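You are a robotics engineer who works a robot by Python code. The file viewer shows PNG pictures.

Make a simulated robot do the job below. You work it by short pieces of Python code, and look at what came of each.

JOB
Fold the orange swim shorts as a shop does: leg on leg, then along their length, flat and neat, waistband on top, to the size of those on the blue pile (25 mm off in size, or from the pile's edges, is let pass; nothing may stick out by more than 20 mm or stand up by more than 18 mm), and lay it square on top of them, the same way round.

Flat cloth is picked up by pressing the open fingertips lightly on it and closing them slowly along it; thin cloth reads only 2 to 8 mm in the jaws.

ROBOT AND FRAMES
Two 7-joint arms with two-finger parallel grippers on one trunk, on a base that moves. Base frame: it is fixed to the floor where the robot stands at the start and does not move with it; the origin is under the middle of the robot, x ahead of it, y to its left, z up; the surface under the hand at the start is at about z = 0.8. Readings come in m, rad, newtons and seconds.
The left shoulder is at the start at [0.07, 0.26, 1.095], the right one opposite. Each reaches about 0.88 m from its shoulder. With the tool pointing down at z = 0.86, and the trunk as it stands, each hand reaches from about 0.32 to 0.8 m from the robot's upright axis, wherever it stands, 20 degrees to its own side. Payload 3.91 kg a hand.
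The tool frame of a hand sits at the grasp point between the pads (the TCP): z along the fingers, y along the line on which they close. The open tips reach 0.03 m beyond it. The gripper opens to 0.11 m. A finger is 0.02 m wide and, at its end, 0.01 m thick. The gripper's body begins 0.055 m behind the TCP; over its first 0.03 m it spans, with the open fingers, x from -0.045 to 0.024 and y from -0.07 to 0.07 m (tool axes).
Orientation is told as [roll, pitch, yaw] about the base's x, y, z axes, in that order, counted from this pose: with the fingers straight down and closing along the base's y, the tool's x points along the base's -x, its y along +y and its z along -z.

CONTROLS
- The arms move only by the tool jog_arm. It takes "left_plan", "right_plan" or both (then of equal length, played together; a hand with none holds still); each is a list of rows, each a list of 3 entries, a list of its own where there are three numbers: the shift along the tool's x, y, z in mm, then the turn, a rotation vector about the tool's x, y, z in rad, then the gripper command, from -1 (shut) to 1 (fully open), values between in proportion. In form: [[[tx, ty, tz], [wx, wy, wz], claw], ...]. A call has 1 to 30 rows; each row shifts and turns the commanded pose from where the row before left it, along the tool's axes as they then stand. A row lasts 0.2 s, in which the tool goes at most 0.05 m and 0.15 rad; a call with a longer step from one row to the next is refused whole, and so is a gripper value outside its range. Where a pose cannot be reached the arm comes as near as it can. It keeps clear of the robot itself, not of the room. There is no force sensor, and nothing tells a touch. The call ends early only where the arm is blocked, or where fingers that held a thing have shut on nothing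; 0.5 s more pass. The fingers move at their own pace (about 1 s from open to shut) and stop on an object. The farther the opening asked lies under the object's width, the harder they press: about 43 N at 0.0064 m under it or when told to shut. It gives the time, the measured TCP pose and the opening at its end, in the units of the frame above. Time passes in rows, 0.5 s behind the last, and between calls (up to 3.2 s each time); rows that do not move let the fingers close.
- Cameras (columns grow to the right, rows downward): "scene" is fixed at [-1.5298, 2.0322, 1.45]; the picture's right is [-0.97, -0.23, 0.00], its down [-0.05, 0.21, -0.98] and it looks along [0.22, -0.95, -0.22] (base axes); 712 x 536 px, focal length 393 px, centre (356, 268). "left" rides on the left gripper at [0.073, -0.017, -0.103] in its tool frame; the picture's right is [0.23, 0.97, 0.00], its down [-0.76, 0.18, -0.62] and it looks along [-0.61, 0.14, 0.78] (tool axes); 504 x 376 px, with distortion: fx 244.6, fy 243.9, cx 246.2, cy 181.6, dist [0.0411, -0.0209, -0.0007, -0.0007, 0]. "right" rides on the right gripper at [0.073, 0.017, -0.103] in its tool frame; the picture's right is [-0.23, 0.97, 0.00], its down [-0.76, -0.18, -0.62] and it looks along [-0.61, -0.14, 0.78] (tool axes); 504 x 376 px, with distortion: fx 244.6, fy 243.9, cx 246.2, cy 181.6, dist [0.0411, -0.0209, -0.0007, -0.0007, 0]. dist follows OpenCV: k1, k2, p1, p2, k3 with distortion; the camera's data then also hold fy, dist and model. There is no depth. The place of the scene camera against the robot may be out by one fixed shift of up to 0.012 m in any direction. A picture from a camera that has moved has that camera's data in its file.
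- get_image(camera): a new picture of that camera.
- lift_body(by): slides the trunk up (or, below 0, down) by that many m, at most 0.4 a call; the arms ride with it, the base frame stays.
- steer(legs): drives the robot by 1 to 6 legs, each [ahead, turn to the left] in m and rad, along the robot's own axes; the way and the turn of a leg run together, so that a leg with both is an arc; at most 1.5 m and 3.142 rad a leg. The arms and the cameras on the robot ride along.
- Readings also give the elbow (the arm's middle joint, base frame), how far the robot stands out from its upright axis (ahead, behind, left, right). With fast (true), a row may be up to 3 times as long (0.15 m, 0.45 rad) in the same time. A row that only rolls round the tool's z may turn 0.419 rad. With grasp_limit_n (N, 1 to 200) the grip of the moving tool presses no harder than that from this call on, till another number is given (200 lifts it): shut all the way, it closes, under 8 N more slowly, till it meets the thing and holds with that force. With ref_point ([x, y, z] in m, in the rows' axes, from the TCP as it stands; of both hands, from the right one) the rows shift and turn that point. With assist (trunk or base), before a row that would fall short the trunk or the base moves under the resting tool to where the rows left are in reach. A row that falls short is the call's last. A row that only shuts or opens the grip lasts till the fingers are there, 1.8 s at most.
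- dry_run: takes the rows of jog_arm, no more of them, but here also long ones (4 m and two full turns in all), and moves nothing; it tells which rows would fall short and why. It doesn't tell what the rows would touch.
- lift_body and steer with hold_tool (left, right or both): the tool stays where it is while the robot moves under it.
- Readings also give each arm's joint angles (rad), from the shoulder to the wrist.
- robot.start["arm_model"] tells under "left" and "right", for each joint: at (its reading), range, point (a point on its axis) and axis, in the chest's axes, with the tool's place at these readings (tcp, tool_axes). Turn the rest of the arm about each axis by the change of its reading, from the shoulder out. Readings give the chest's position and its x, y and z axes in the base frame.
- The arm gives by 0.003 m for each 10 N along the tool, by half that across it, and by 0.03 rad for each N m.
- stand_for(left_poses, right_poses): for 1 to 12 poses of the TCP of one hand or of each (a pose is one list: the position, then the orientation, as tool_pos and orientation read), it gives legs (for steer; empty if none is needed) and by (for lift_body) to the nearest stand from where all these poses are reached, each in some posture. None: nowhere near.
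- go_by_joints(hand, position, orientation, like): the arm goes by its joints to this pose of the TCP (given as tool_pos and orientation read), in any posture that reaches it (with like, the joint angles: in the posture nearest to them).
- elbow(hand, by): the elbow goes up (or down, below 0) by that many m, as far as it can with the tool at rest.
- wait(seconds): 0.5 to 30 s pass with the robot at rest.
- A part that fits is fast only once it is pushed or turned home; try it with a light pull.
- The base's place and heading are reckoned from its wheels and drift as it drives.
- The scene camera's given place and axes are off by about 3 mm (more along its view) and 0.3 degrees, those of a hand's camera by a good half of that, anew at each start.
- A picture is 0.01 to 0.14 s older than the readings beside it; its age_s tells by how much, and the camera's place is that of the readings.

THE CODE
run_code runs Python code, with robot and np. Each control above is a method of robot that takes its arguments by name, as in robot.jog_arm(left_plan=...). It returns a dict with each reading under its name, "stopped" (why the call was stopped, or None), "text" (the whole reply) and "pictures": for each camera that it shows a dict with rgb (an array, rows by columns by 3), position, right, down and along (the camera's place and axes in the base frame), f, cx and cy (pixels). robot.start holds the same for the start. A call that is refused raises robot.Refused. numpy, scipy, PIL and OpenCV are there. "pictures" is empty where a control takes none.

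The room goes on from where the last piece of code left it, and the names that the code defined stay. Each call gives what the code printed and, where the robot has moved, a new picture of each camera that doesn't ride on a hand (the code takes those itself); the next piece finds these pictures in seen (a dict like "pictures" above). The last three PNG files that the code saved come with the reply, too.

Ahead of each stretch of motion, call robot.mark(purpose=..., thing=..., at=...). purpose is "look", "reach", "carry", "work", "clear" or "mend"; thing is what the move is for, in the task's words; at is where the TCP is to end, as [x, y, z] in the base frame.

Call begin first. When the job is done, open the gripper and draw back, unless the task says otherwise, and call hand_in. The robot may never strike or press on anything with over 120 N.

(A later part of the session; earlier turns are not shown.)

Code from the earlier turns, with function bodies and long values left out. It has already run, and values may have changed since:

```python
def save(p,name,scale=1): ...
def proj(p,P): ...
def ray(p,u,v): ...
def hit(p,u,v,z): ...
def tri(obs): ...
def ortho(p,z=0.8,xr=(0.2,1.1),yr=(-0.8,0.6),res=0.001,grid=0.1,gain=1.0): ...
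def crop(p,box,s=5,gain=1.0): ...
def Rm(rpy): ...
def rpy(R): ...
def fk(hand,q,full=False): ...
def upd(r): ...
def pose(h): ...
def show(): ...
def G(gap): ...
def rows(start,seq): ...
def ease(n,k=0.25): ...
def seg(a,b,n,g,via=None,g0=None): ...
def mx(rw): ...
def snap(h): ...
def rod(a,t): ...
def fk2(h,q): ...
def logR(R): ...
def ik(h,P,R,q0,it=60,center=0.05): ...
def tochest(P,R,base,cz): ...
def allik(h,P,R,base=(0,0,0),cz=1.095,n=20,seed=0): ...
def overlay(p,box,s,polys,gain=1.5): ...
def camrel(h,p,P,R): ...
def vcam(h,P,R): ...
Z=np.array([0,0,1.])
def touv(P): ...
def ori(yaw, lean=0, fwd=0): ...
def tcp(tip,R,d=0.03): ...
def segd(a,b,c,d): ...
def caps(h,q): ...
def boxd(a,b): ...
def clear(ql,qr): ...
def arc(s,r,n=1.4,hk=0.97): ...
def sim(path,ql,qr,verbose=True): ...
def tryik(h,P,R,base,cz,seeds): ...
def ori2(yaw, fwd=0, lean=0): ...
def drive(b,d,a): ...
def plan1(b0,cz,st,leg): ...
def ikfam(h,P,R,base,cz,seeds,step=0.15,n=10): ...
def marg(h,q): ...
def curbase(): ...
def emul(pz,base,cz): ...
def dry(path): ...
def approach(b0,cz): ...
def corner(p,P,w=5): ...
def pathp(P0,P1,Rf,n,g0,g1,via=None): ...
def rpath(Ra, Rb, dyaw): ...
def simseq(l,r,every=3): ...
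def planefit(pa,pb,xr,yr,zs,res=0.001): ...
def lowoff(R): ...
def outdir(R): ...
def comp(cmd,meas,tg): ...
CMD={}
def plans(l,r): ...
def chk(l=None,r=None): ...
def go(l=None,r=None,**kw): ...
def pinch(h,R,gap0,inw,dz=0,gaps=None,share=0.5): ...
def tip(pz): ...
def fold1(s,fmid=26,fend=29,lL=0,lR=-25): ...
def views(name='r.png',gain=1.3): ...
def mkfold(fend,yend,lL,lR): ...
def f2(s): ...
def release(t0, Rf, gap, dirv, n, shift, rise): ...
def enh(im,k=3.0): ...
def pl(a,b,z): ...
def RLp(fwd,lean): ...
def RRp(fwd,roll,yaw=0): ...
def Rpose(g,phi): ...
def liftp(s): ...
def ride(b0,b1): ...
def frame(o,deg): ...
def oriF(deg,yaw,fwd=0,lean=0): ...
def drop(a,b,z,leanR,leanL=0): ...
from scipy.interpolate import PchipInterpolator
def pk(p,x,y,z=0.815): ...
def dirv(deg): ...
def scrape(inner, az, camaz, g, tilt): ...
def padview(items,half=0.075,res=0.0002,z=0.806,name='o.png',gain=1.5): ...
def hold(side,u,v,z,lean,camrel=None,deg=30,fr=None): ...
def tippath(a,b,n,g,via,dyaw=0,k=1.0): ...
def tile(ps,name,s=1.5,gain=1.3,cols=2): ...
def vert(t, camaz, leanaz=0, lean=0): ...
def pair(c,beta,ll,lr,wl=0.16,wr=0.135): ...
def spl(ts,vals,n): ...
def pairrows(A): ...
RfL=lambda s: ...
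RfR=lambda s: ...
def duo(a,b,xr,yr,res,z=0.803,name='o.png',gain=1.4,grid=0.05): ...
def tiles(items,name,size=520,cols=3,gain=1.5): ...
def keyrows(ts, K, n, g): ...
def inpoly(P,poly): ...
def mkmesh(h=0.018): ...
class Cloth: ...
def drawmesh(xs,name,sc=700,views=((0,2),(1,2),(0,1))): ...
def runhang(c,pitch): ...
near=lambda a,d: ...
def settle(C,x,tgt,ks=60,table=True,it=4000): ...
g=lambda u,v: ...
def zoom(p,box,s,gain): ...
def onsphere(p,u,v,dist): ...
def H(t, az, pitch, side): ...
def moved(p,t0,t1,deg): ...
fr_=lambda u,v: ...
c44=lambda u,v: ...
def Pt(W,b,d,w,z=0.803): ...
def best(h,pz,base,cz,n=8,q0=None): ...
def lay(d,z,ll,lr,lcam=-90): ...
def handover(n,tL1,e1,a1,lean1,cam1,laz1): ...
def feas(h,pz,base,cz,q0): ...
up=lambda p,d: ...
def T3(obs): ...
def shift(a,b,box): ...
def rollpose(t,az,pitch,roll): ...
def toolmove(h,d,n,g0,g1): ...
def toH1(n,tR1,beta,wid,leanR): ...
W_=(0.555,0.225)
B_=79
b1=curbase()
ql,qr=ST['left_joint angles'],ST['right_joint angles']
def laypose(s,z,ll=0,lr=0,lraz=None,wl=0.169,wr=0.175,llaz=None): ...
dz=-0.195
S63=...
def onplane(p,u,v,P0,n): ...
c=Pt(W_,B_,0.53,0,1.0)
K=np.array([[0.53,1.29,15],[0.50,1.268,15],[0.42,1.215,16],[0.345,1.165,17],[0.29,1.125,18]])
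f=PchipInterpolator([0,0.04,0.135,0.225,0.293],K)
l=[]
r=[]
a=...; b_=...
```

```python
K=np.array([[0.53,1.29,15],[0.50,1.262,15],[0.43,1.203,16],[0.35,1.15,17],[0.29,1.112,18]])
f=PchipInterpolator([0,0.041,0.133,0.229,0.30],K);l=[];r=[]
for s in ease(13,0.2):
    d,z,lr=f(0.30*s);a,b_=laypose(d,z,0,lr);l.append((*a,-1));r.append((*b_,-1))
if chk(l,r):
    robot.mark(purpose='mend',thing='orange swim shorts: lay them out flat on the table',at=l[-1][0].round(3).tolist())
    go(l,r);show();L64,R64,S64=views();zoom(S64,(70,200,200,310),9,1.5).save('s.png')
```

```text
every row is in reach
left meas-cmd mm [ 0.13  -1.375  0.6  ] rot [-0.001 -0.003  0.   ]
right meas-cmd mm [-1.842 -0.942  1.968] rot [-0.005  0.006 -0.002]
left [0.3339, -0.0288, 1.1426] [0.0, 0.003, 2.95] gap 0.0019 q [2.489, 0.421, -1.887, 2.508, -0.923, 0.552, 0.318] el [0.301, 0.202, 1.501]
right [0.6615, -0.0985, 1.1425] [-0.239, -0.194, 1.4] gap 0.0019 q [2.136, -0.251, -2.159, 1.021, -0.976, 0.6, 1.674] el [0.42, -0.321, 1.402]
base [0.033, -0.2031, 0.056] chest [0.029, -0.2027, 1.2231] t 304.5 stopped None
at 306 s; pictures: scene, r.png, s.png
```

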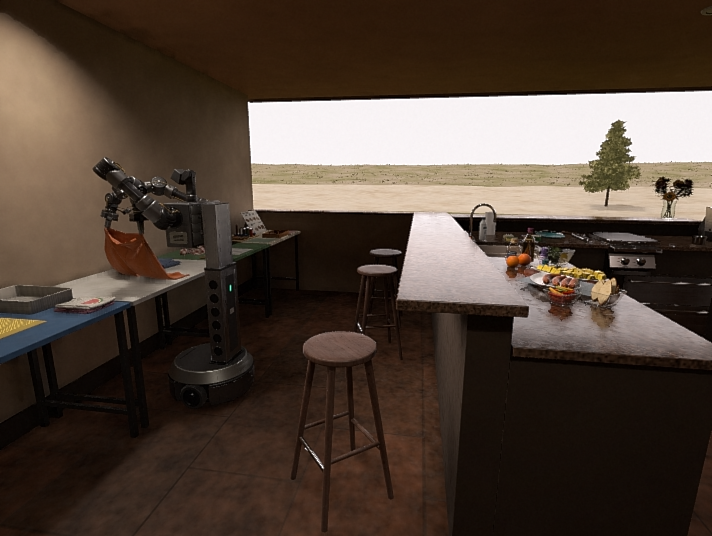

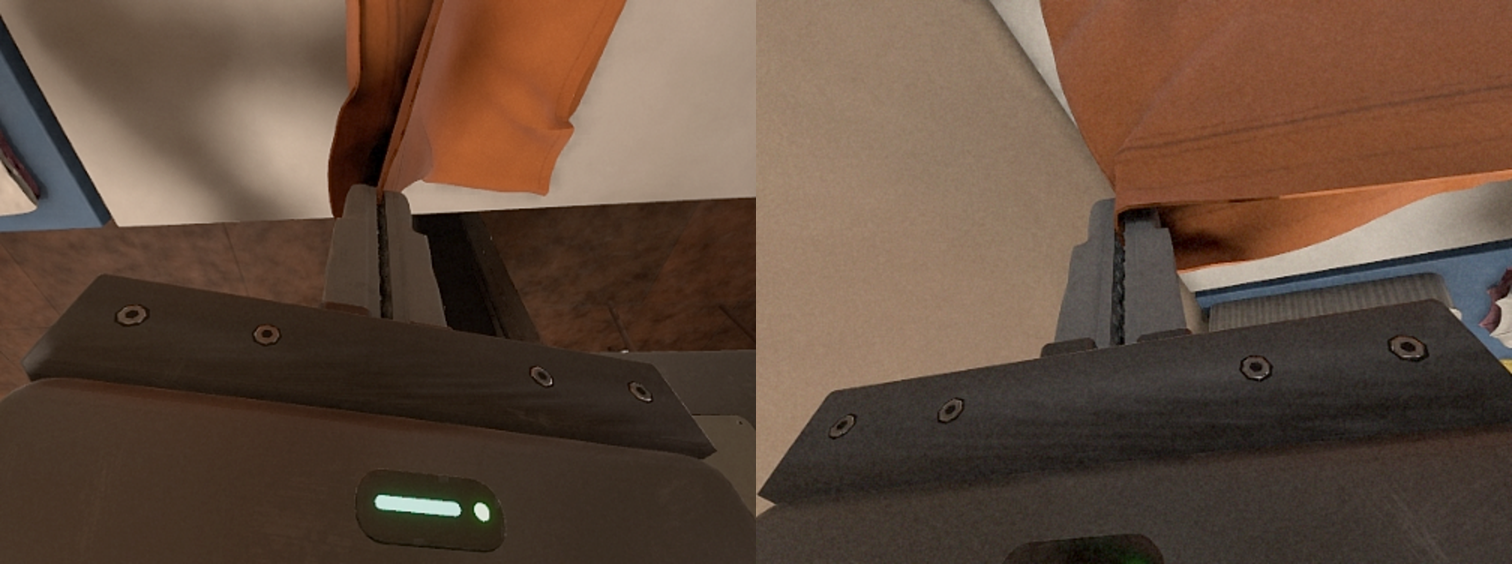

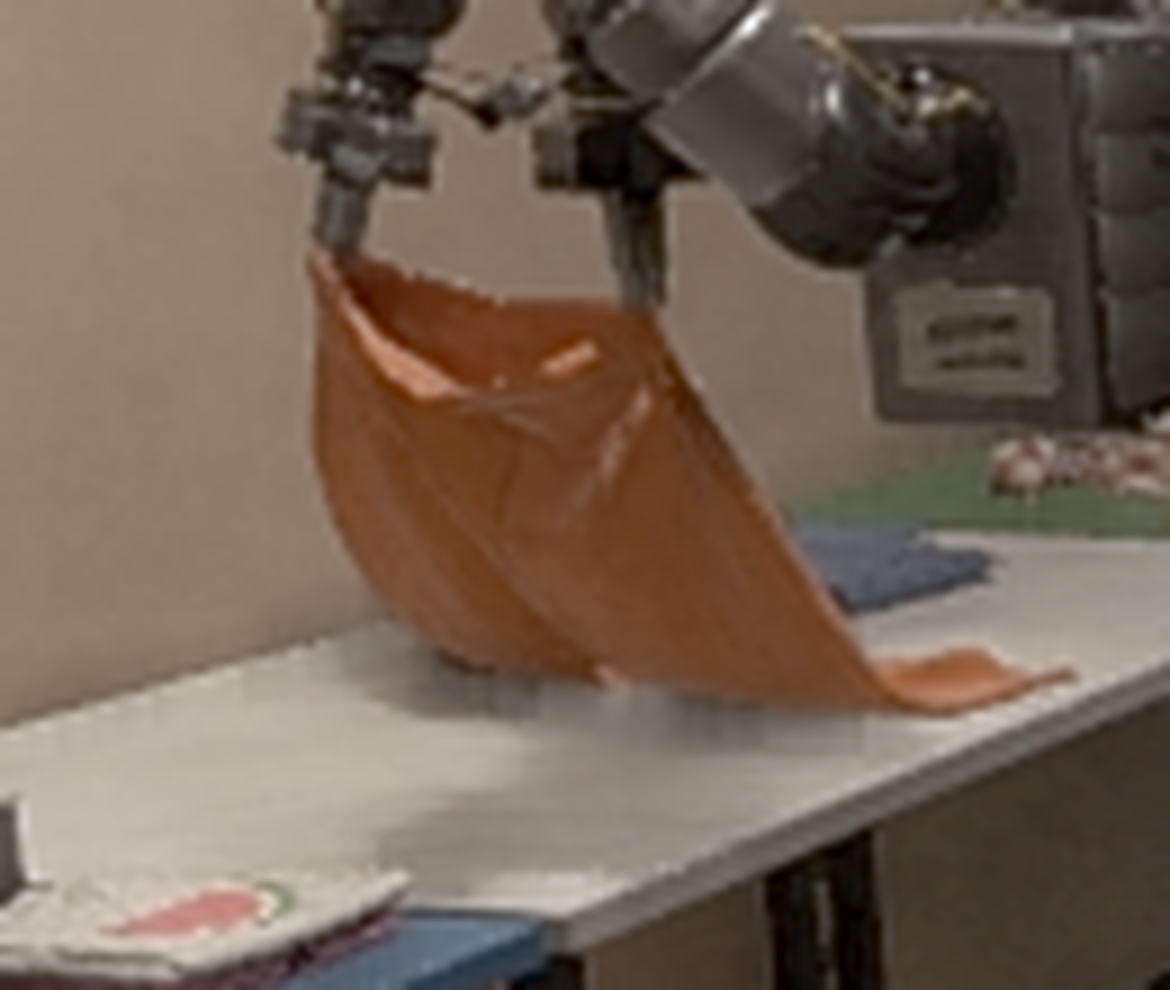

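```python
res=upd(robot.steer(legs=[[0.02,float(np.radians(50)-curbase()[2])]],hold_tool='both'));print(res['stopped'])
print([(pose(h)[0]-CMD[h][0]).round(4) for h in CMD])
for h in CMD:CMD[h]=pose(h)
show();L65,R65,S65=views();zoom(S65,(70,200,200,310),9,1.5).save('s.png')
K=np.array([[0.29,1.112,18],[0.21,1.055,18],[0.125,0.985,18],[0.058,0.90,19],[0.03,0.845,20]])
ts=np.r_[0,np.cumsum(np.linalg.norm(np.diff(K[:,:2],axis=0),axis=1))]
f=PchipInterpolator(ts,K);l=[];r=[]
for s in ease(17,0.2):
    d,z,lr=f(ts[-1]*s);a,b_=laypose(d,z,0,lr);l.append((*a,-1));r.append((*b_,-1))
print(mx(rows(CMD['left'],l)),mx(rows(CMD['right'],r)));ok=chk(l,r)
```

```text
None
[array([ 0.002, -0.005, -0.   ]), array([ 0.   , -0.006,  0.001])]
left [0.3362, -0.032, 1.1419] [0.003, 0.007, 2.943] gap 0.0019 q [2.433, -0.201, -1.773, 1.92, -0.86, 0.642, -0.269] el [0.159, 0.134, 1.495]
right [0.6636, -0.1039, 1.141] [-0.236, -0.199, 1.396] gap 0.0019 q [2.454, 0.803, -2.255, 2.051, -1.251, 0.209, 2.103] el [0.594, -0.379, 1.426]
base [0.048, -0.1926, 0.772] chest [0.046, -0.1955, 1.2222] t 312.4 stopped None
(np.float64(26.26815602588046), np.float64(0.010089841425909527)) (np.float64(26.249456775331563), np.float64(0.009776420612882815))
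every row is in reach
at 312 s; pictures: scene, r.png, s.png
```

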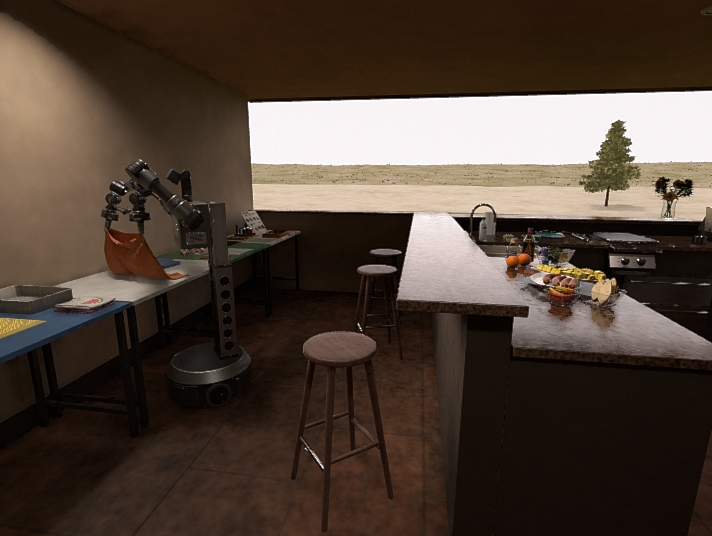

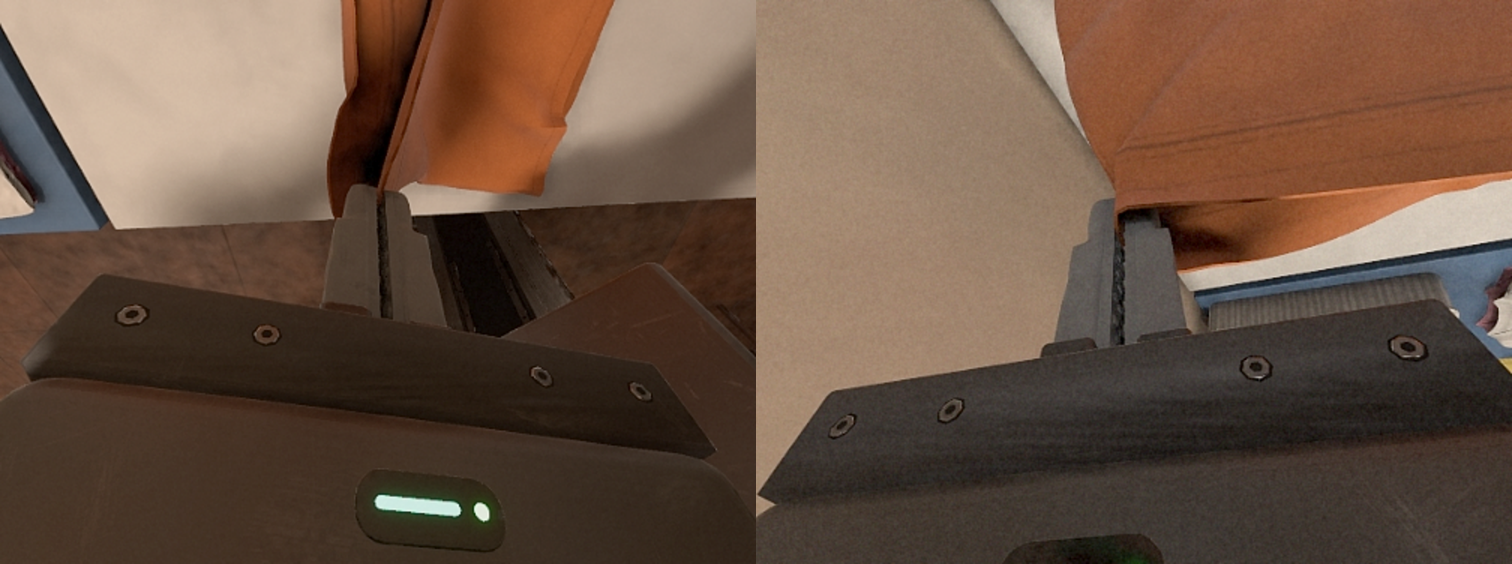

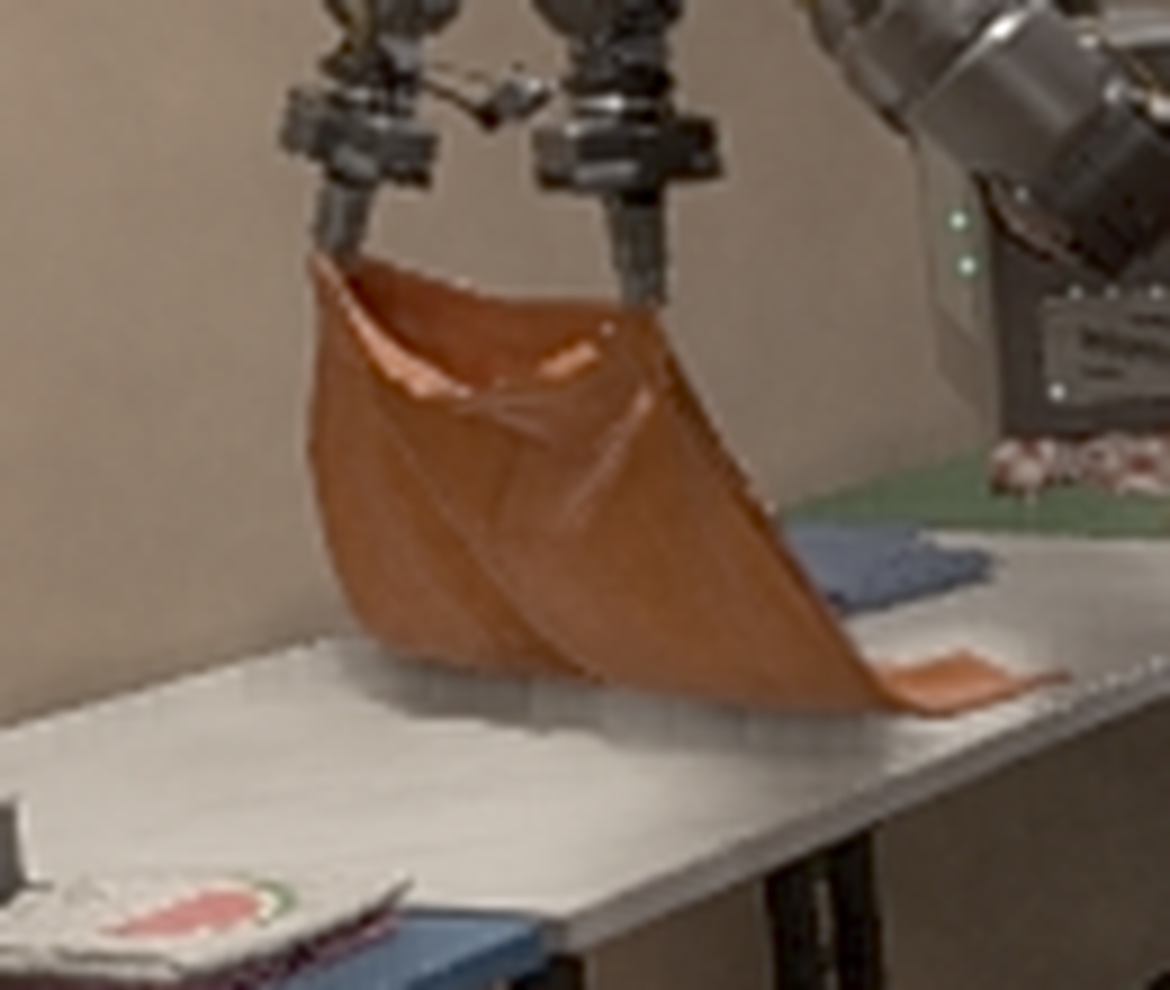

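```python
def dw(X): 
    v=np.array(X)-np.array([W_[0],W_[1],X[2]]);return np.array([-(v@dirv(B_)),v@dirv(B_-90)]).round(3)
for u,v in((543,193),(566,127),(612,2),(420,180)):
    X=hit(L65,u/1.5,v/1.5,0.803);print(X,dw(X))
```

```text
[ 0.199 -0.265  0.803] [ 0.549 -0.256]
[ 0.282 -0.264  0.803] [ 0.532 -0.175]
[ 0.398 -0.266  0.803] [ 0.512 -0.06 ]
[ 0.213 -0.103  0.803] [ 0.387 -0.273]
at 312 s; pictures: none, as the robot has not moved
```

```python
K=np.array([[0.29,1.112,18],[0.20,1.06,18],[0.11,0.99,18],[0.05,0.915,19],[0.024,0.845,20]])
ts=np.r_[0,np.cumsum(np.linalg.norm(np.diff(K[:,:2],axis=0),axis=1))]
f=PchipInterpolator(ts,K);l=[];r=[]
for s in ease(18,0.2):
    d,z,lr=f(ts[-1]*s);a,b_=laypose(d,z,0,lr);l.append((*a,-1));r.append((*b_,-1))
if chk(l,r):
    robot.mark(purpose='mend',thing='orange swim shorts: lay them out flat on the table',at=l[-1][0].round(3).tolist())
    go(l,r);show();L66,R66,S66=views();zoom(S66,(60,230,200,310),9,1.5).save('s.png')
```

```text
every row is in reach
left meas-cmd mm [ 0.674 -0.288  0.5  ] rot [-0.002  0.    -0.004]
right meas-cmd mm [-1.931  0.425  0.609] rot [ 0.001  0.002 -0.002]
left [0.3852, 0.2334, 0.8755] [0.002, 0.0, 2.946] gap 0.0019 q [1.737, 0.035, -2.211, 1.482, -0.949, 0.22, -1.079] el [0.191, 0.294, 1.266]
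right [0.7113, 0.1635, 0.8738] [-0.27, -0.222, 1.407] gap 0.0019 q [1.604, 0.143, -2.21, 0.916, -0.916, 0.077, 1.871] el [0.568, -0.089, 1.216]
base [0.048, -0.1926, 0.772] chest [0.0454, -0.1954, 1.2218] t 316.7 stopped None
at 317 s; pictures: scene, r.png, s.png
```

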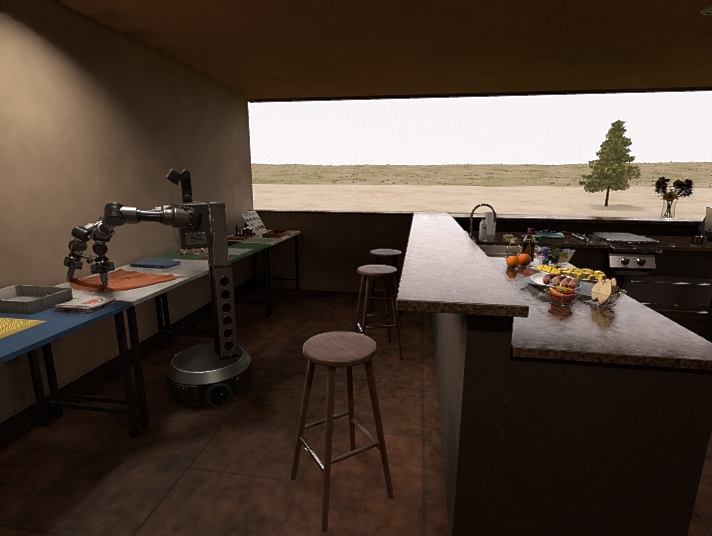

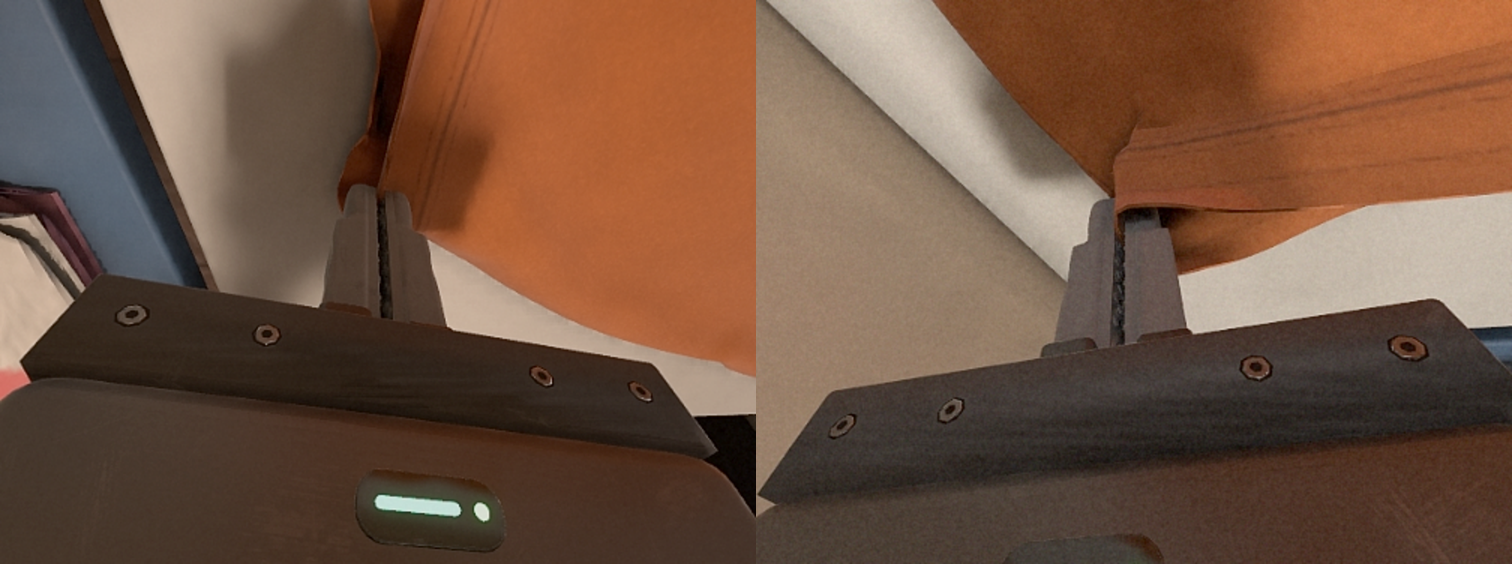

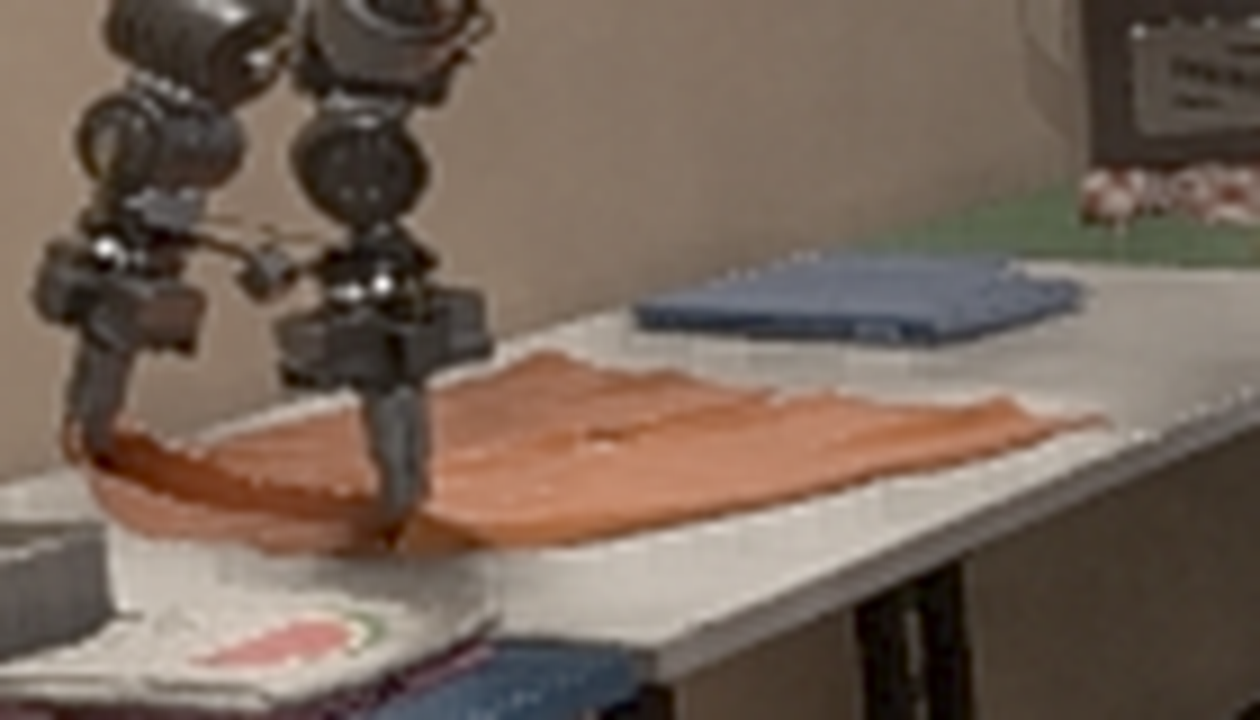

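```python
Kr=[# d, z, wl, wr, lean_r, gap
(0.019,0.833,0.169,0.175,20,0),(0.015,0.822,0.169,0.175,20,0),(0.013,0.816,0.169,0.175,20,0),
(0.012,0.815,0.171,0.179,21,0.016),(0.012,0.815,0.174,0.186,21,0.022),(0.010,0.815,0.178,0.192,22,0.024),(0.005,0.815,0.181,0.196,23,0.024),
(-0.005,0.815,0.182,0.197,24,0.024),(-0.017,0.816,0.182,0.197,25,0.024),(-0.027,0.822,0.182,0.197,26,0.024),(-0.032,0.84,0.18,0.195,26,0.024)]
l=[];r=[]
for d,z,wl,wr,lr,g in Kr:
    a,b_=laypose(d,z,0,lr,lraz=38,wl=wl,wr=wr);l.append((*a,G(g)));r.append((*b_,G(g)))
ea=vert((0.44,0.13,1.13),-11);eb=vert((0.66,0.0,1.13),259,30,8)
l+=tippath(l[-1][:2],ea,12,G(0.05),tip(l[-1][:2])+0.17*Z);r+=tippath(r[-1][:2],eb,12,G(0.05),tip(r[-1][:2])+0.17*Z+np.array([-0.02,-0.02,0]))
print(mx(rows(CMD['left'],l)),mx(rows(CMD['right'],r)));ok=chk(l,r);simseq(l,r,3)
```

```text
(np.float64(37.385928021115106), np.float64(0.0)) (np.float64(42.844725206260804), np.float64(0.05449528786968649))
every row is in reach
 0 L 0.000 0.00 [ 1.6   0.1  -2.    1.43 -1.16  0.09 -1.19] R 0.000 0.00 [ 1.45  0.22 -1.78  0.82 -1.06 -0.17  1.58] arm 0.153 chest 0.268
 3 L 0.000 0.00 [ 1.55  0.11 -1.97  1.38 -1.17  0.05 -1.25] R 0.000 0.00 [ 1.37  0.19 -1.62  0.71 -1.06 -0.27  1.43] arm 0.158 chest 0.268
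 6 L 0.000 0.00 [ 1.55  0.14 -1.97  1.4  -1.17  0.04 -1.26] R 0.000 0.00 [ 1.33  0.19 -1.51  0.63 -1.02 -0.34  1.29] arm 0.183 chest 0.267
 9 L 0.000 0.00 [ 1.56  0.16 -1.97  1.31 -1.18  0.09 -1.36] R 0.000 0.00 [ 1.32  0.07 -1.4   0.39 -0.94 -0.38  1.1 ] arm 0.183 chest 0.254
12 L 0.000 0.00 [ 1.69  0.16 -2.    1.37 -1.19  0.19 -1.31] R 0.000 0.00 [ 1.39  0.11 -1.29  0.48 -1.11 -0.47  1.14] arm 0.177 chest 0.264
15 L 0.000 0.00 [ 1.9   0.12 -2.03  1.47 -1.18  0.37 -1.19] R 0.000 0.00 [ 1.64  0.22 -1.63  0.82 -1.34 -0.14  1.56] arm 0.161 chest 0.255
18 L 0.000 0.00 [ 2.09  0.01 -2.03  1.48 -1.17  0.56 -1.07] R 0.000 0.00 [ 1.99  0.35 -2.03  1.27 -1.27  0.26  1.88] arm 0.133 chest 0.228
21 L 0.000 0.00 [ 2.25 -0.15 -2.01  1.39 -1.15  0.76 -0.98] R 0.000 0.00 [ 2.25  0.5  -2.13  1.6  -1.3   0.44  1.99] arm 0.105 chest 0.203
22 L 0.000 0.00 [ 2.28 -0.17 -2.02  1.37 -1.14  0.79 -0.97] R 0.000 0.00 [ 2.29  0.52 -2.15  1.64 -1.31  0.46  1.99] arm 0.102 chest 0.200
at 317 s; pictures: scene
```

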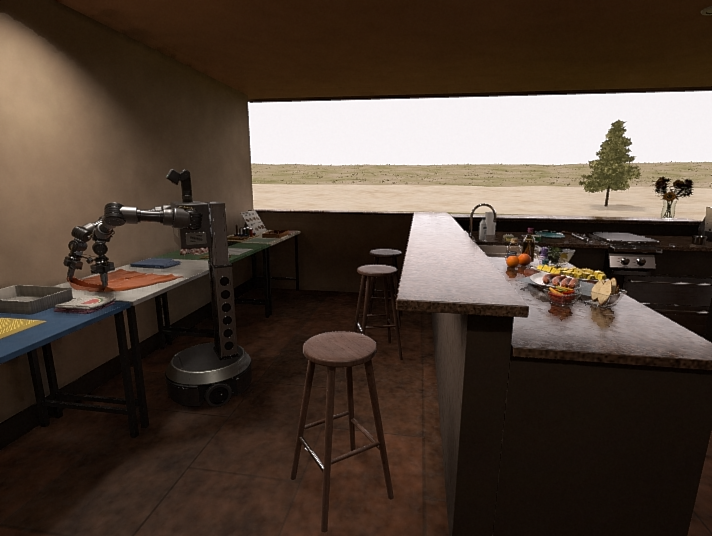

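```python
robot.mark(purpose='clear',thing='orange swim shorts: let go of the waist corners',at=l[-1][0].round(3).tolist())
lr_,rr_=l[11:],r[11:]
go(l[:11],r[:11]);show();L67,R67,S67=views();zoom(S67,(60,230,200,310),9,1.5).save('s.png')
```

```text
left meas-cmd mm [-0.813  0.342 -0.2  ] rot [-0.001  0.003 -0.006]
right meas-cmd mm [-1.16   0.792  0.936] rot [-0.002  0.001  0.003]
left [0.3836, 0.2911, 0.8698] [0.002, -0.003, 2.944] gap 0.0235 q [1.696, 0.096, -2.208, 1.339, -0.986, 0.26, -1.264] el [0.175, 0.312, 1.252]
right [0.741, 0.2119, 0.8679] [-0.309, -0.335, 1.435] gap 0.024 q [1.499, 0.017, -2.243, 0.543, -0.796, 0.18, 1.749] el [0.534, -0.056, 1.176]
base [0.048, -0.1926, 0.772] chest [0.0454, -0.1953, 1.2223] t 320.0 stopped None
at 320 s; pictures: scene, r.png, s.png
```

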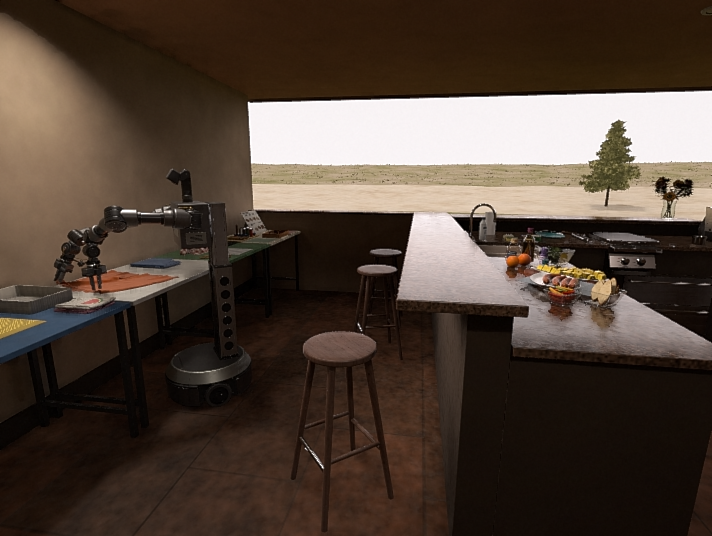

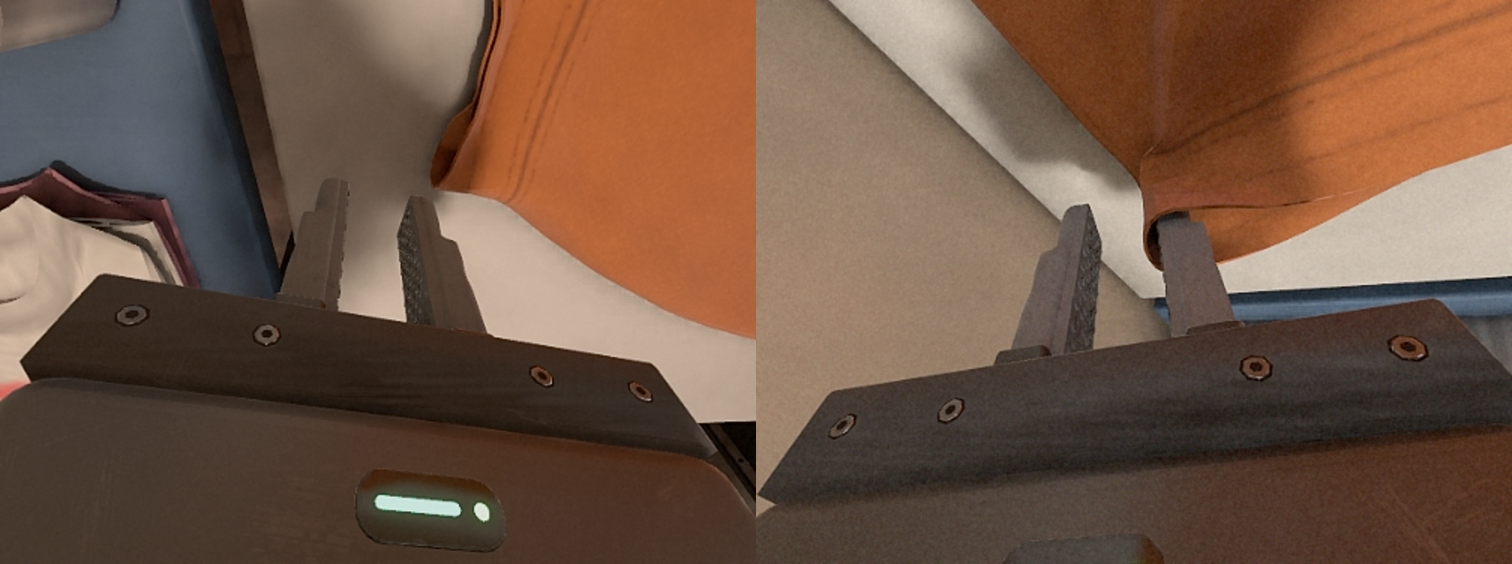

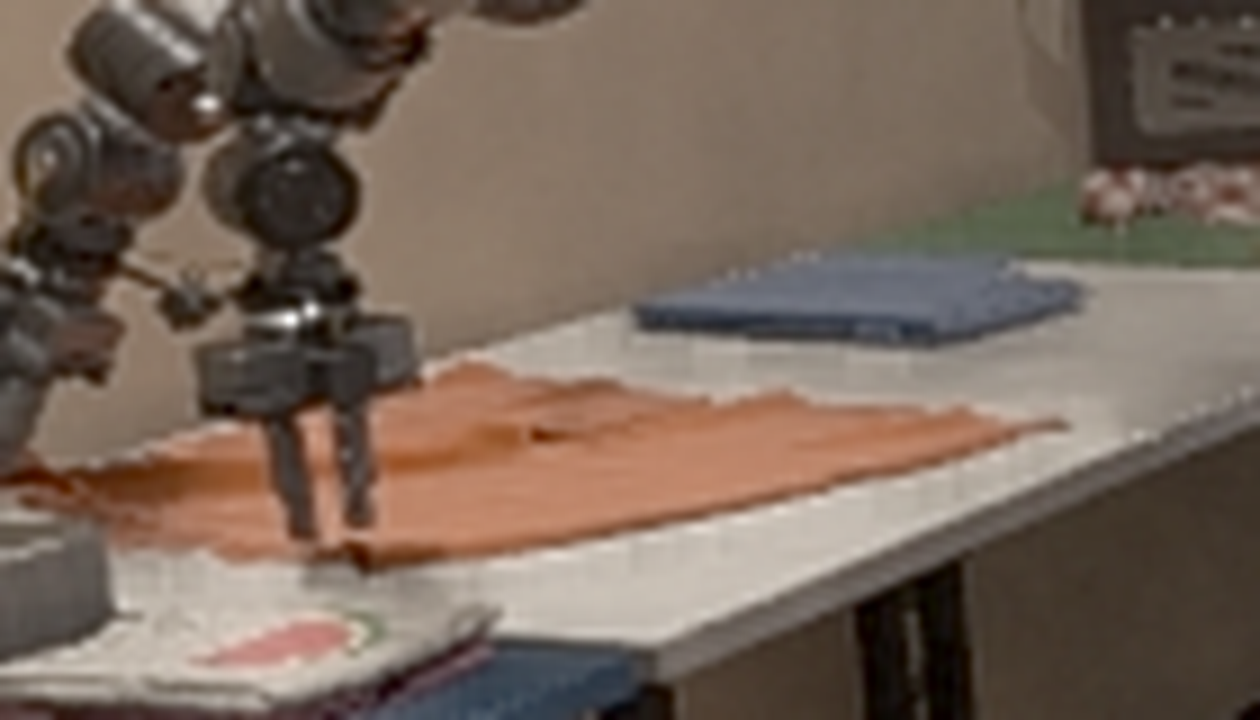

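```python
P,R=CMD['right']
r=[(P+dirv(B_+90)*a-R[:,2]*b2,R,G(g)) for a,b2,g in((0.001,0,0.036),(0.003,0.002,0.05),(0.005,0.008,0.05),(0.006,0.018,0.05),(0.006,0.03,0.05))]
go(None,r);R68=snap('right');S68=snap('scene');crop(R68,(0,0,504,376),2,1.3).save('r.png');zoom(S68,(40,230,200,310),8,1.5).save('s.png')
```

```text
left meas-cmd mm [-0.713  0.242 -0.3  ] rot [-0.001  0.003 -0.006]
right meas-cmd mm [-1.007  0.844  1.272] rot [-0.002  0.001  0.003]
at 322 s; pictures: scene, r.png, s.png
```

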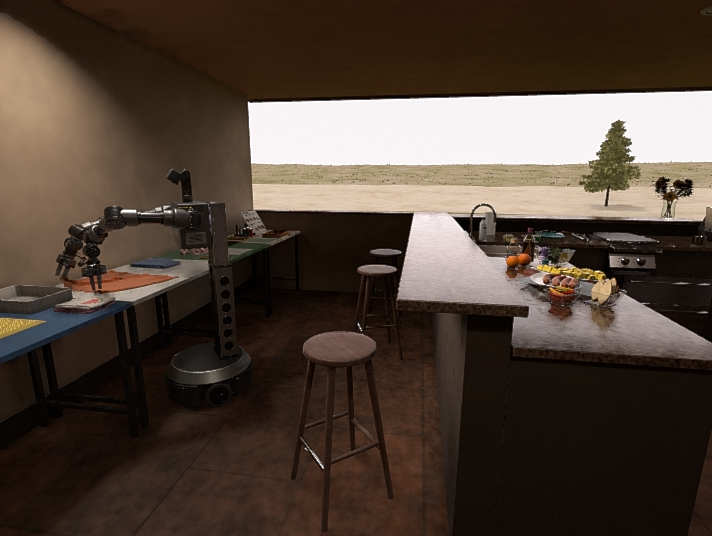

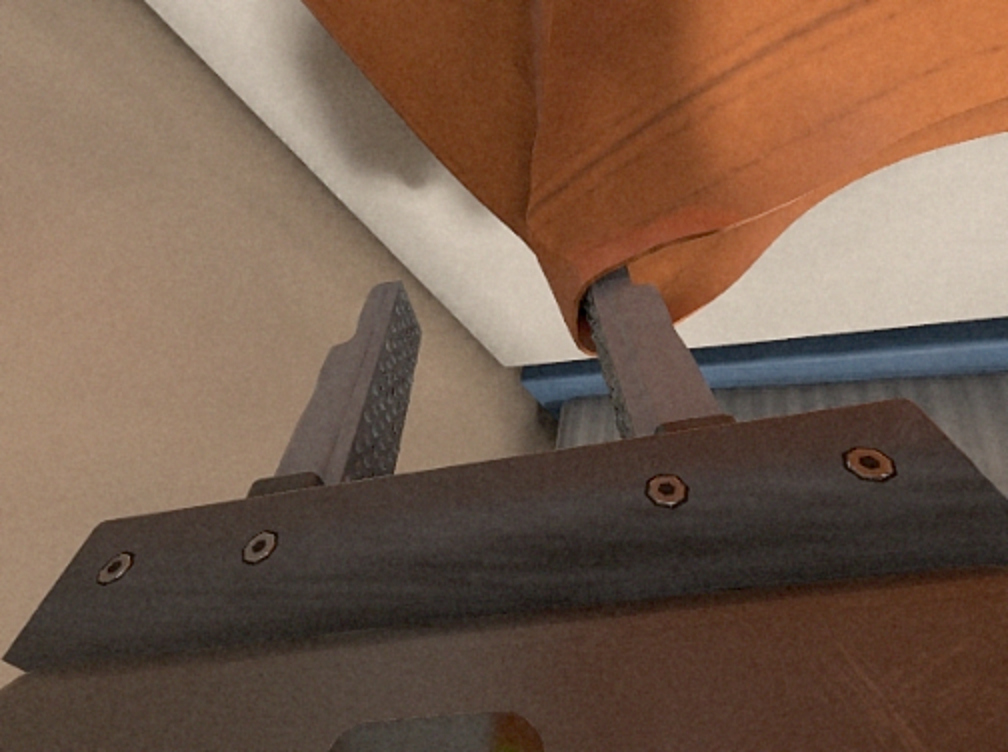

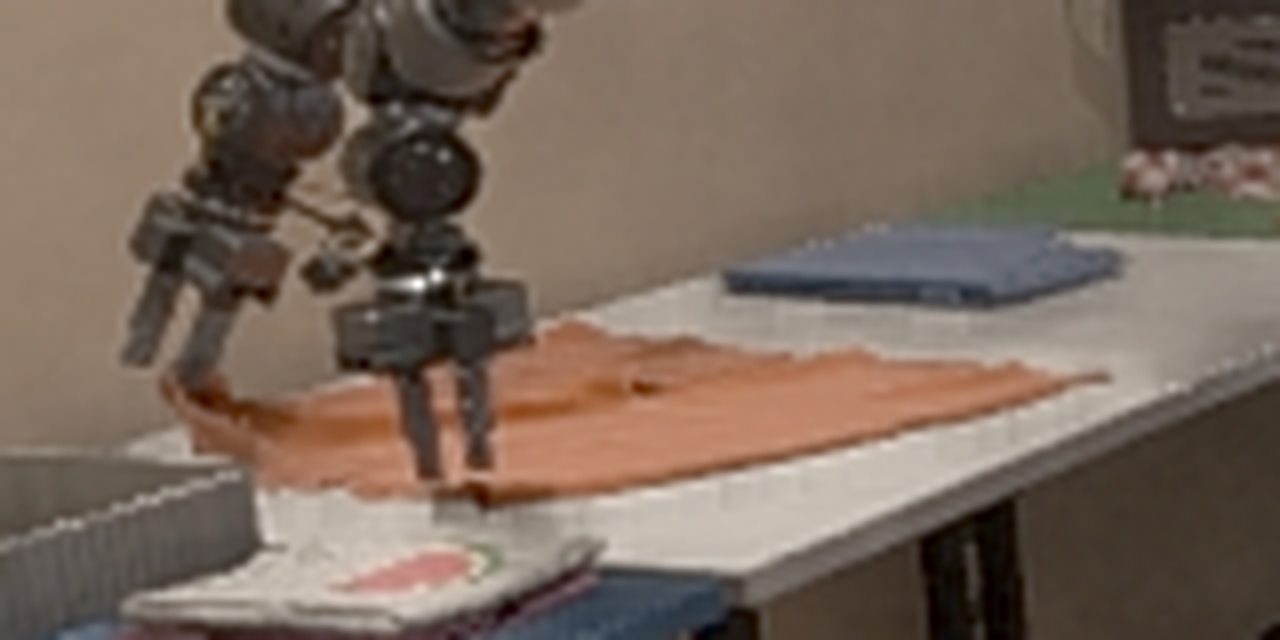

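```python
P,R=CMD['right'];g=0.05;o=R[:,1]*np.sign(R[:,1]@dirv(B_-90))
ti=tip((P,R))-o*g/2;print(dw(ti),ti[2])
def inner(d,w,z,lean):
    R2=vert((0,0,0),B_+180,38,lean)[1];o=R2[:,1]*np.sign(R2[:,1]@dirv(B_-90));return tcp(Pt(W_,B_,d,w,z)+o*g/2,R2),R2,G(g)
r=[inner(*a) for a in((-0.022,0.167,0.85,25),(-0.024,0.175,0.832,24),(-0.025,0.18,0.818,23),(-0.024,0.178,0.8135,22),(-0.021,0.168,0.8135,21),(-0.018,0.154,0.8135,20),(-0.016,0.142,0.814,19),(-0.016,0.135,0.82,18),(-0.02,0.132,0.835,18),(-0.022,0.13,0.855,18))]
print(mx(rows(CMD['right'],r)))
if chk(None,r):
    go(None,r);R69=snap('right');S69=snap('scene');crop(R69,(0,0,504,376),2,1.3).save('r.png');zoom(S69,(40,230,200,310),8,1.5).save('s.png')
```

```text
[-0.023  0.156] 0.8597738876664776
(np.float64(20.198800781234514), np.float64(0.017451401089883873))
every row is in reach
left meas-cmd mm [-0.513  0.542 -0.5  ] rot [-0.001  0.003 -0.006]
right meas-cmd mm [-1.312  0.581  0.9  ] rot [-0.001  0.001 -0.   ]
at 324 s; pictures: scene, r.png, s.png
```

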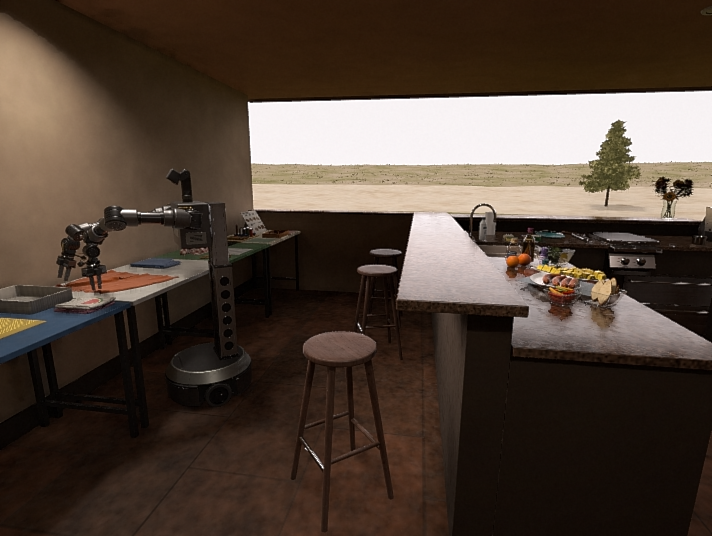

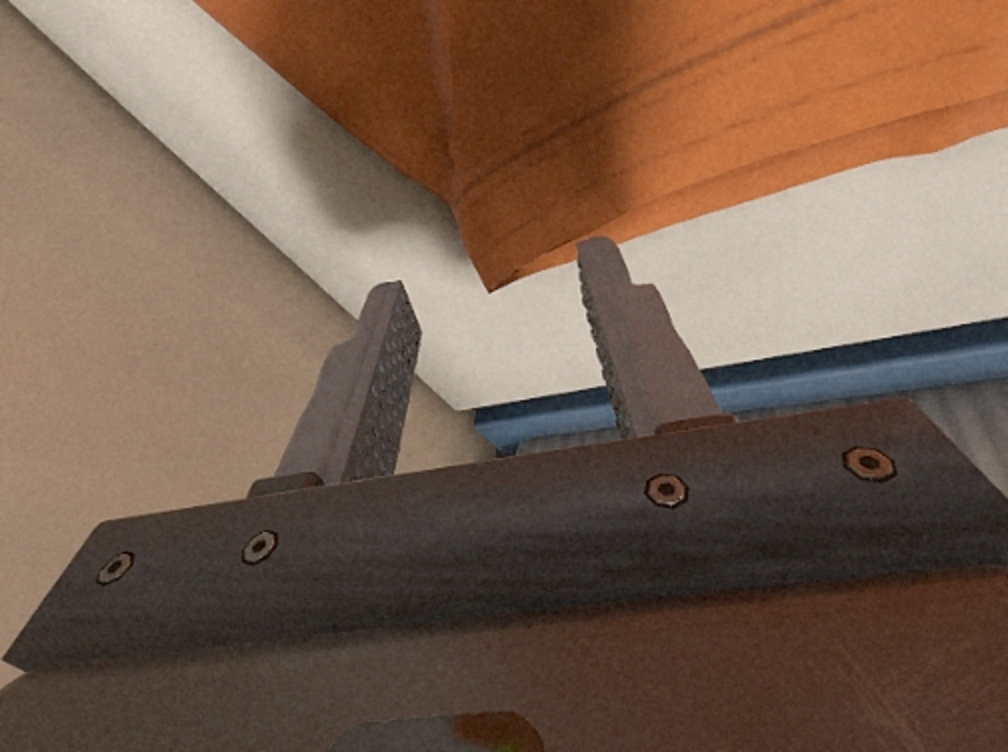

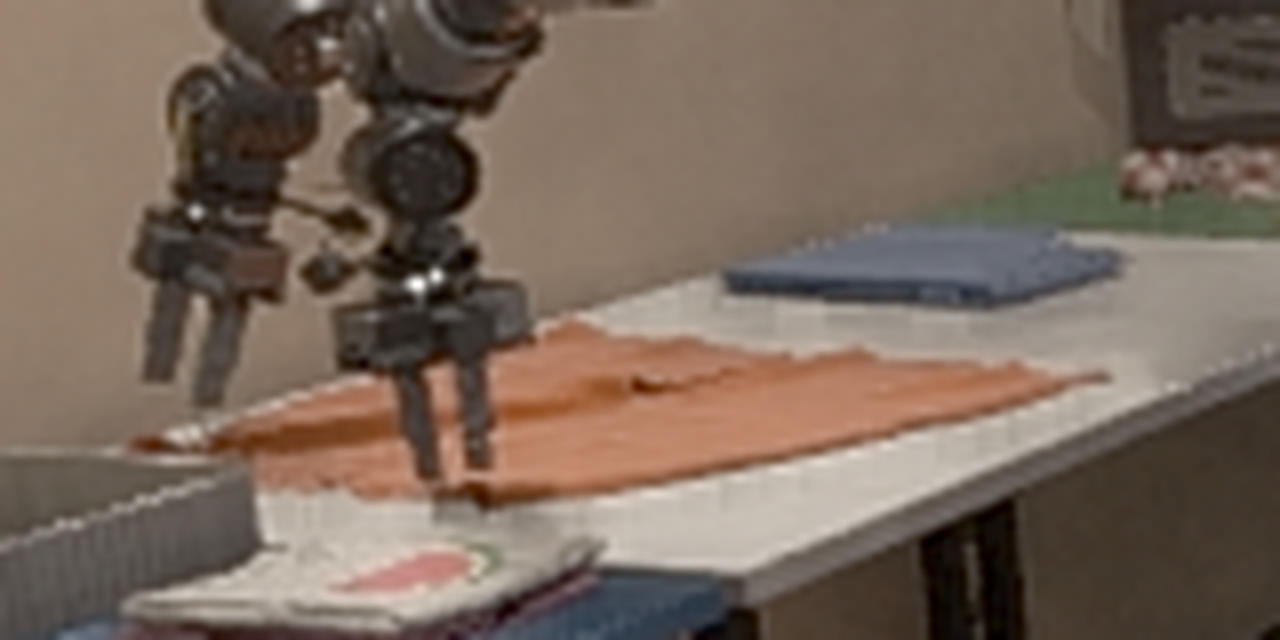

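```python
ea=vert((0.47,0.14,1.15),-14);eb=vert((0.66,-0.22,1.15),262,0,0)
l=tippath(CMD['left'],ea,15,G(0.055),tip(CMD['left'])+0.2*Z);r=tippath(CMD['right'],eb,15,G(0.055),tip(CMD['right'])+0.2*Z+np.array([-0.02,-0.1,0]))
print(mx(rows(CMD['left'],l)),mx(rows(CMD['right'],r)))
if chk(l,r):
    robot.mark(purpose='reach',thing='orange swim shorts: the far side seam',at=eb[0].round(3).tolist())
    go(l,r);show();L70,R70,S70=views();zoom(S70,(40,230,200,310),8,1.5).save('s.png');duo(L70,R70,(0.1,0.9),(-0.4,0.4),0.001)
```

```text
(np.float64(29.75189709917672), np.float64(0.00406)) (np.float64(49.47552381733821), np.float64(0.02468612970880612))
every row is in reach
left meas-cmd mm [-1.4  0.4 -0.3] rot [-0.    -0.002 -0.003]
right meas-cmd mm [-1.1  1.5  1. ] rot [0.003 0.002 0.002]
left [0.4686, 0.1404, 1.1797] [0.0, 0.002, 2.894] gap 0.0545 q [2.269, -0.284, -2.098, 1.1, -1.229, 0.92, -1.232] el [0.207, 0.142, 1.439]
right [0.6589, -0.2185, 1.181] [0.002, -0.003, 1.433] gap 0.0551 q [2.709, 0.904, -2.466, 1.937, -1.457, 0.604, 1.679] el [0.567, -0.448, 1.438]
base [0.048, -0.1926, 0.772] chest [0.0454, -0.1951, 1.2223] t 327.7 stopped None
at 328 s; pictures: scene, r.png, s.png, o.png
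```

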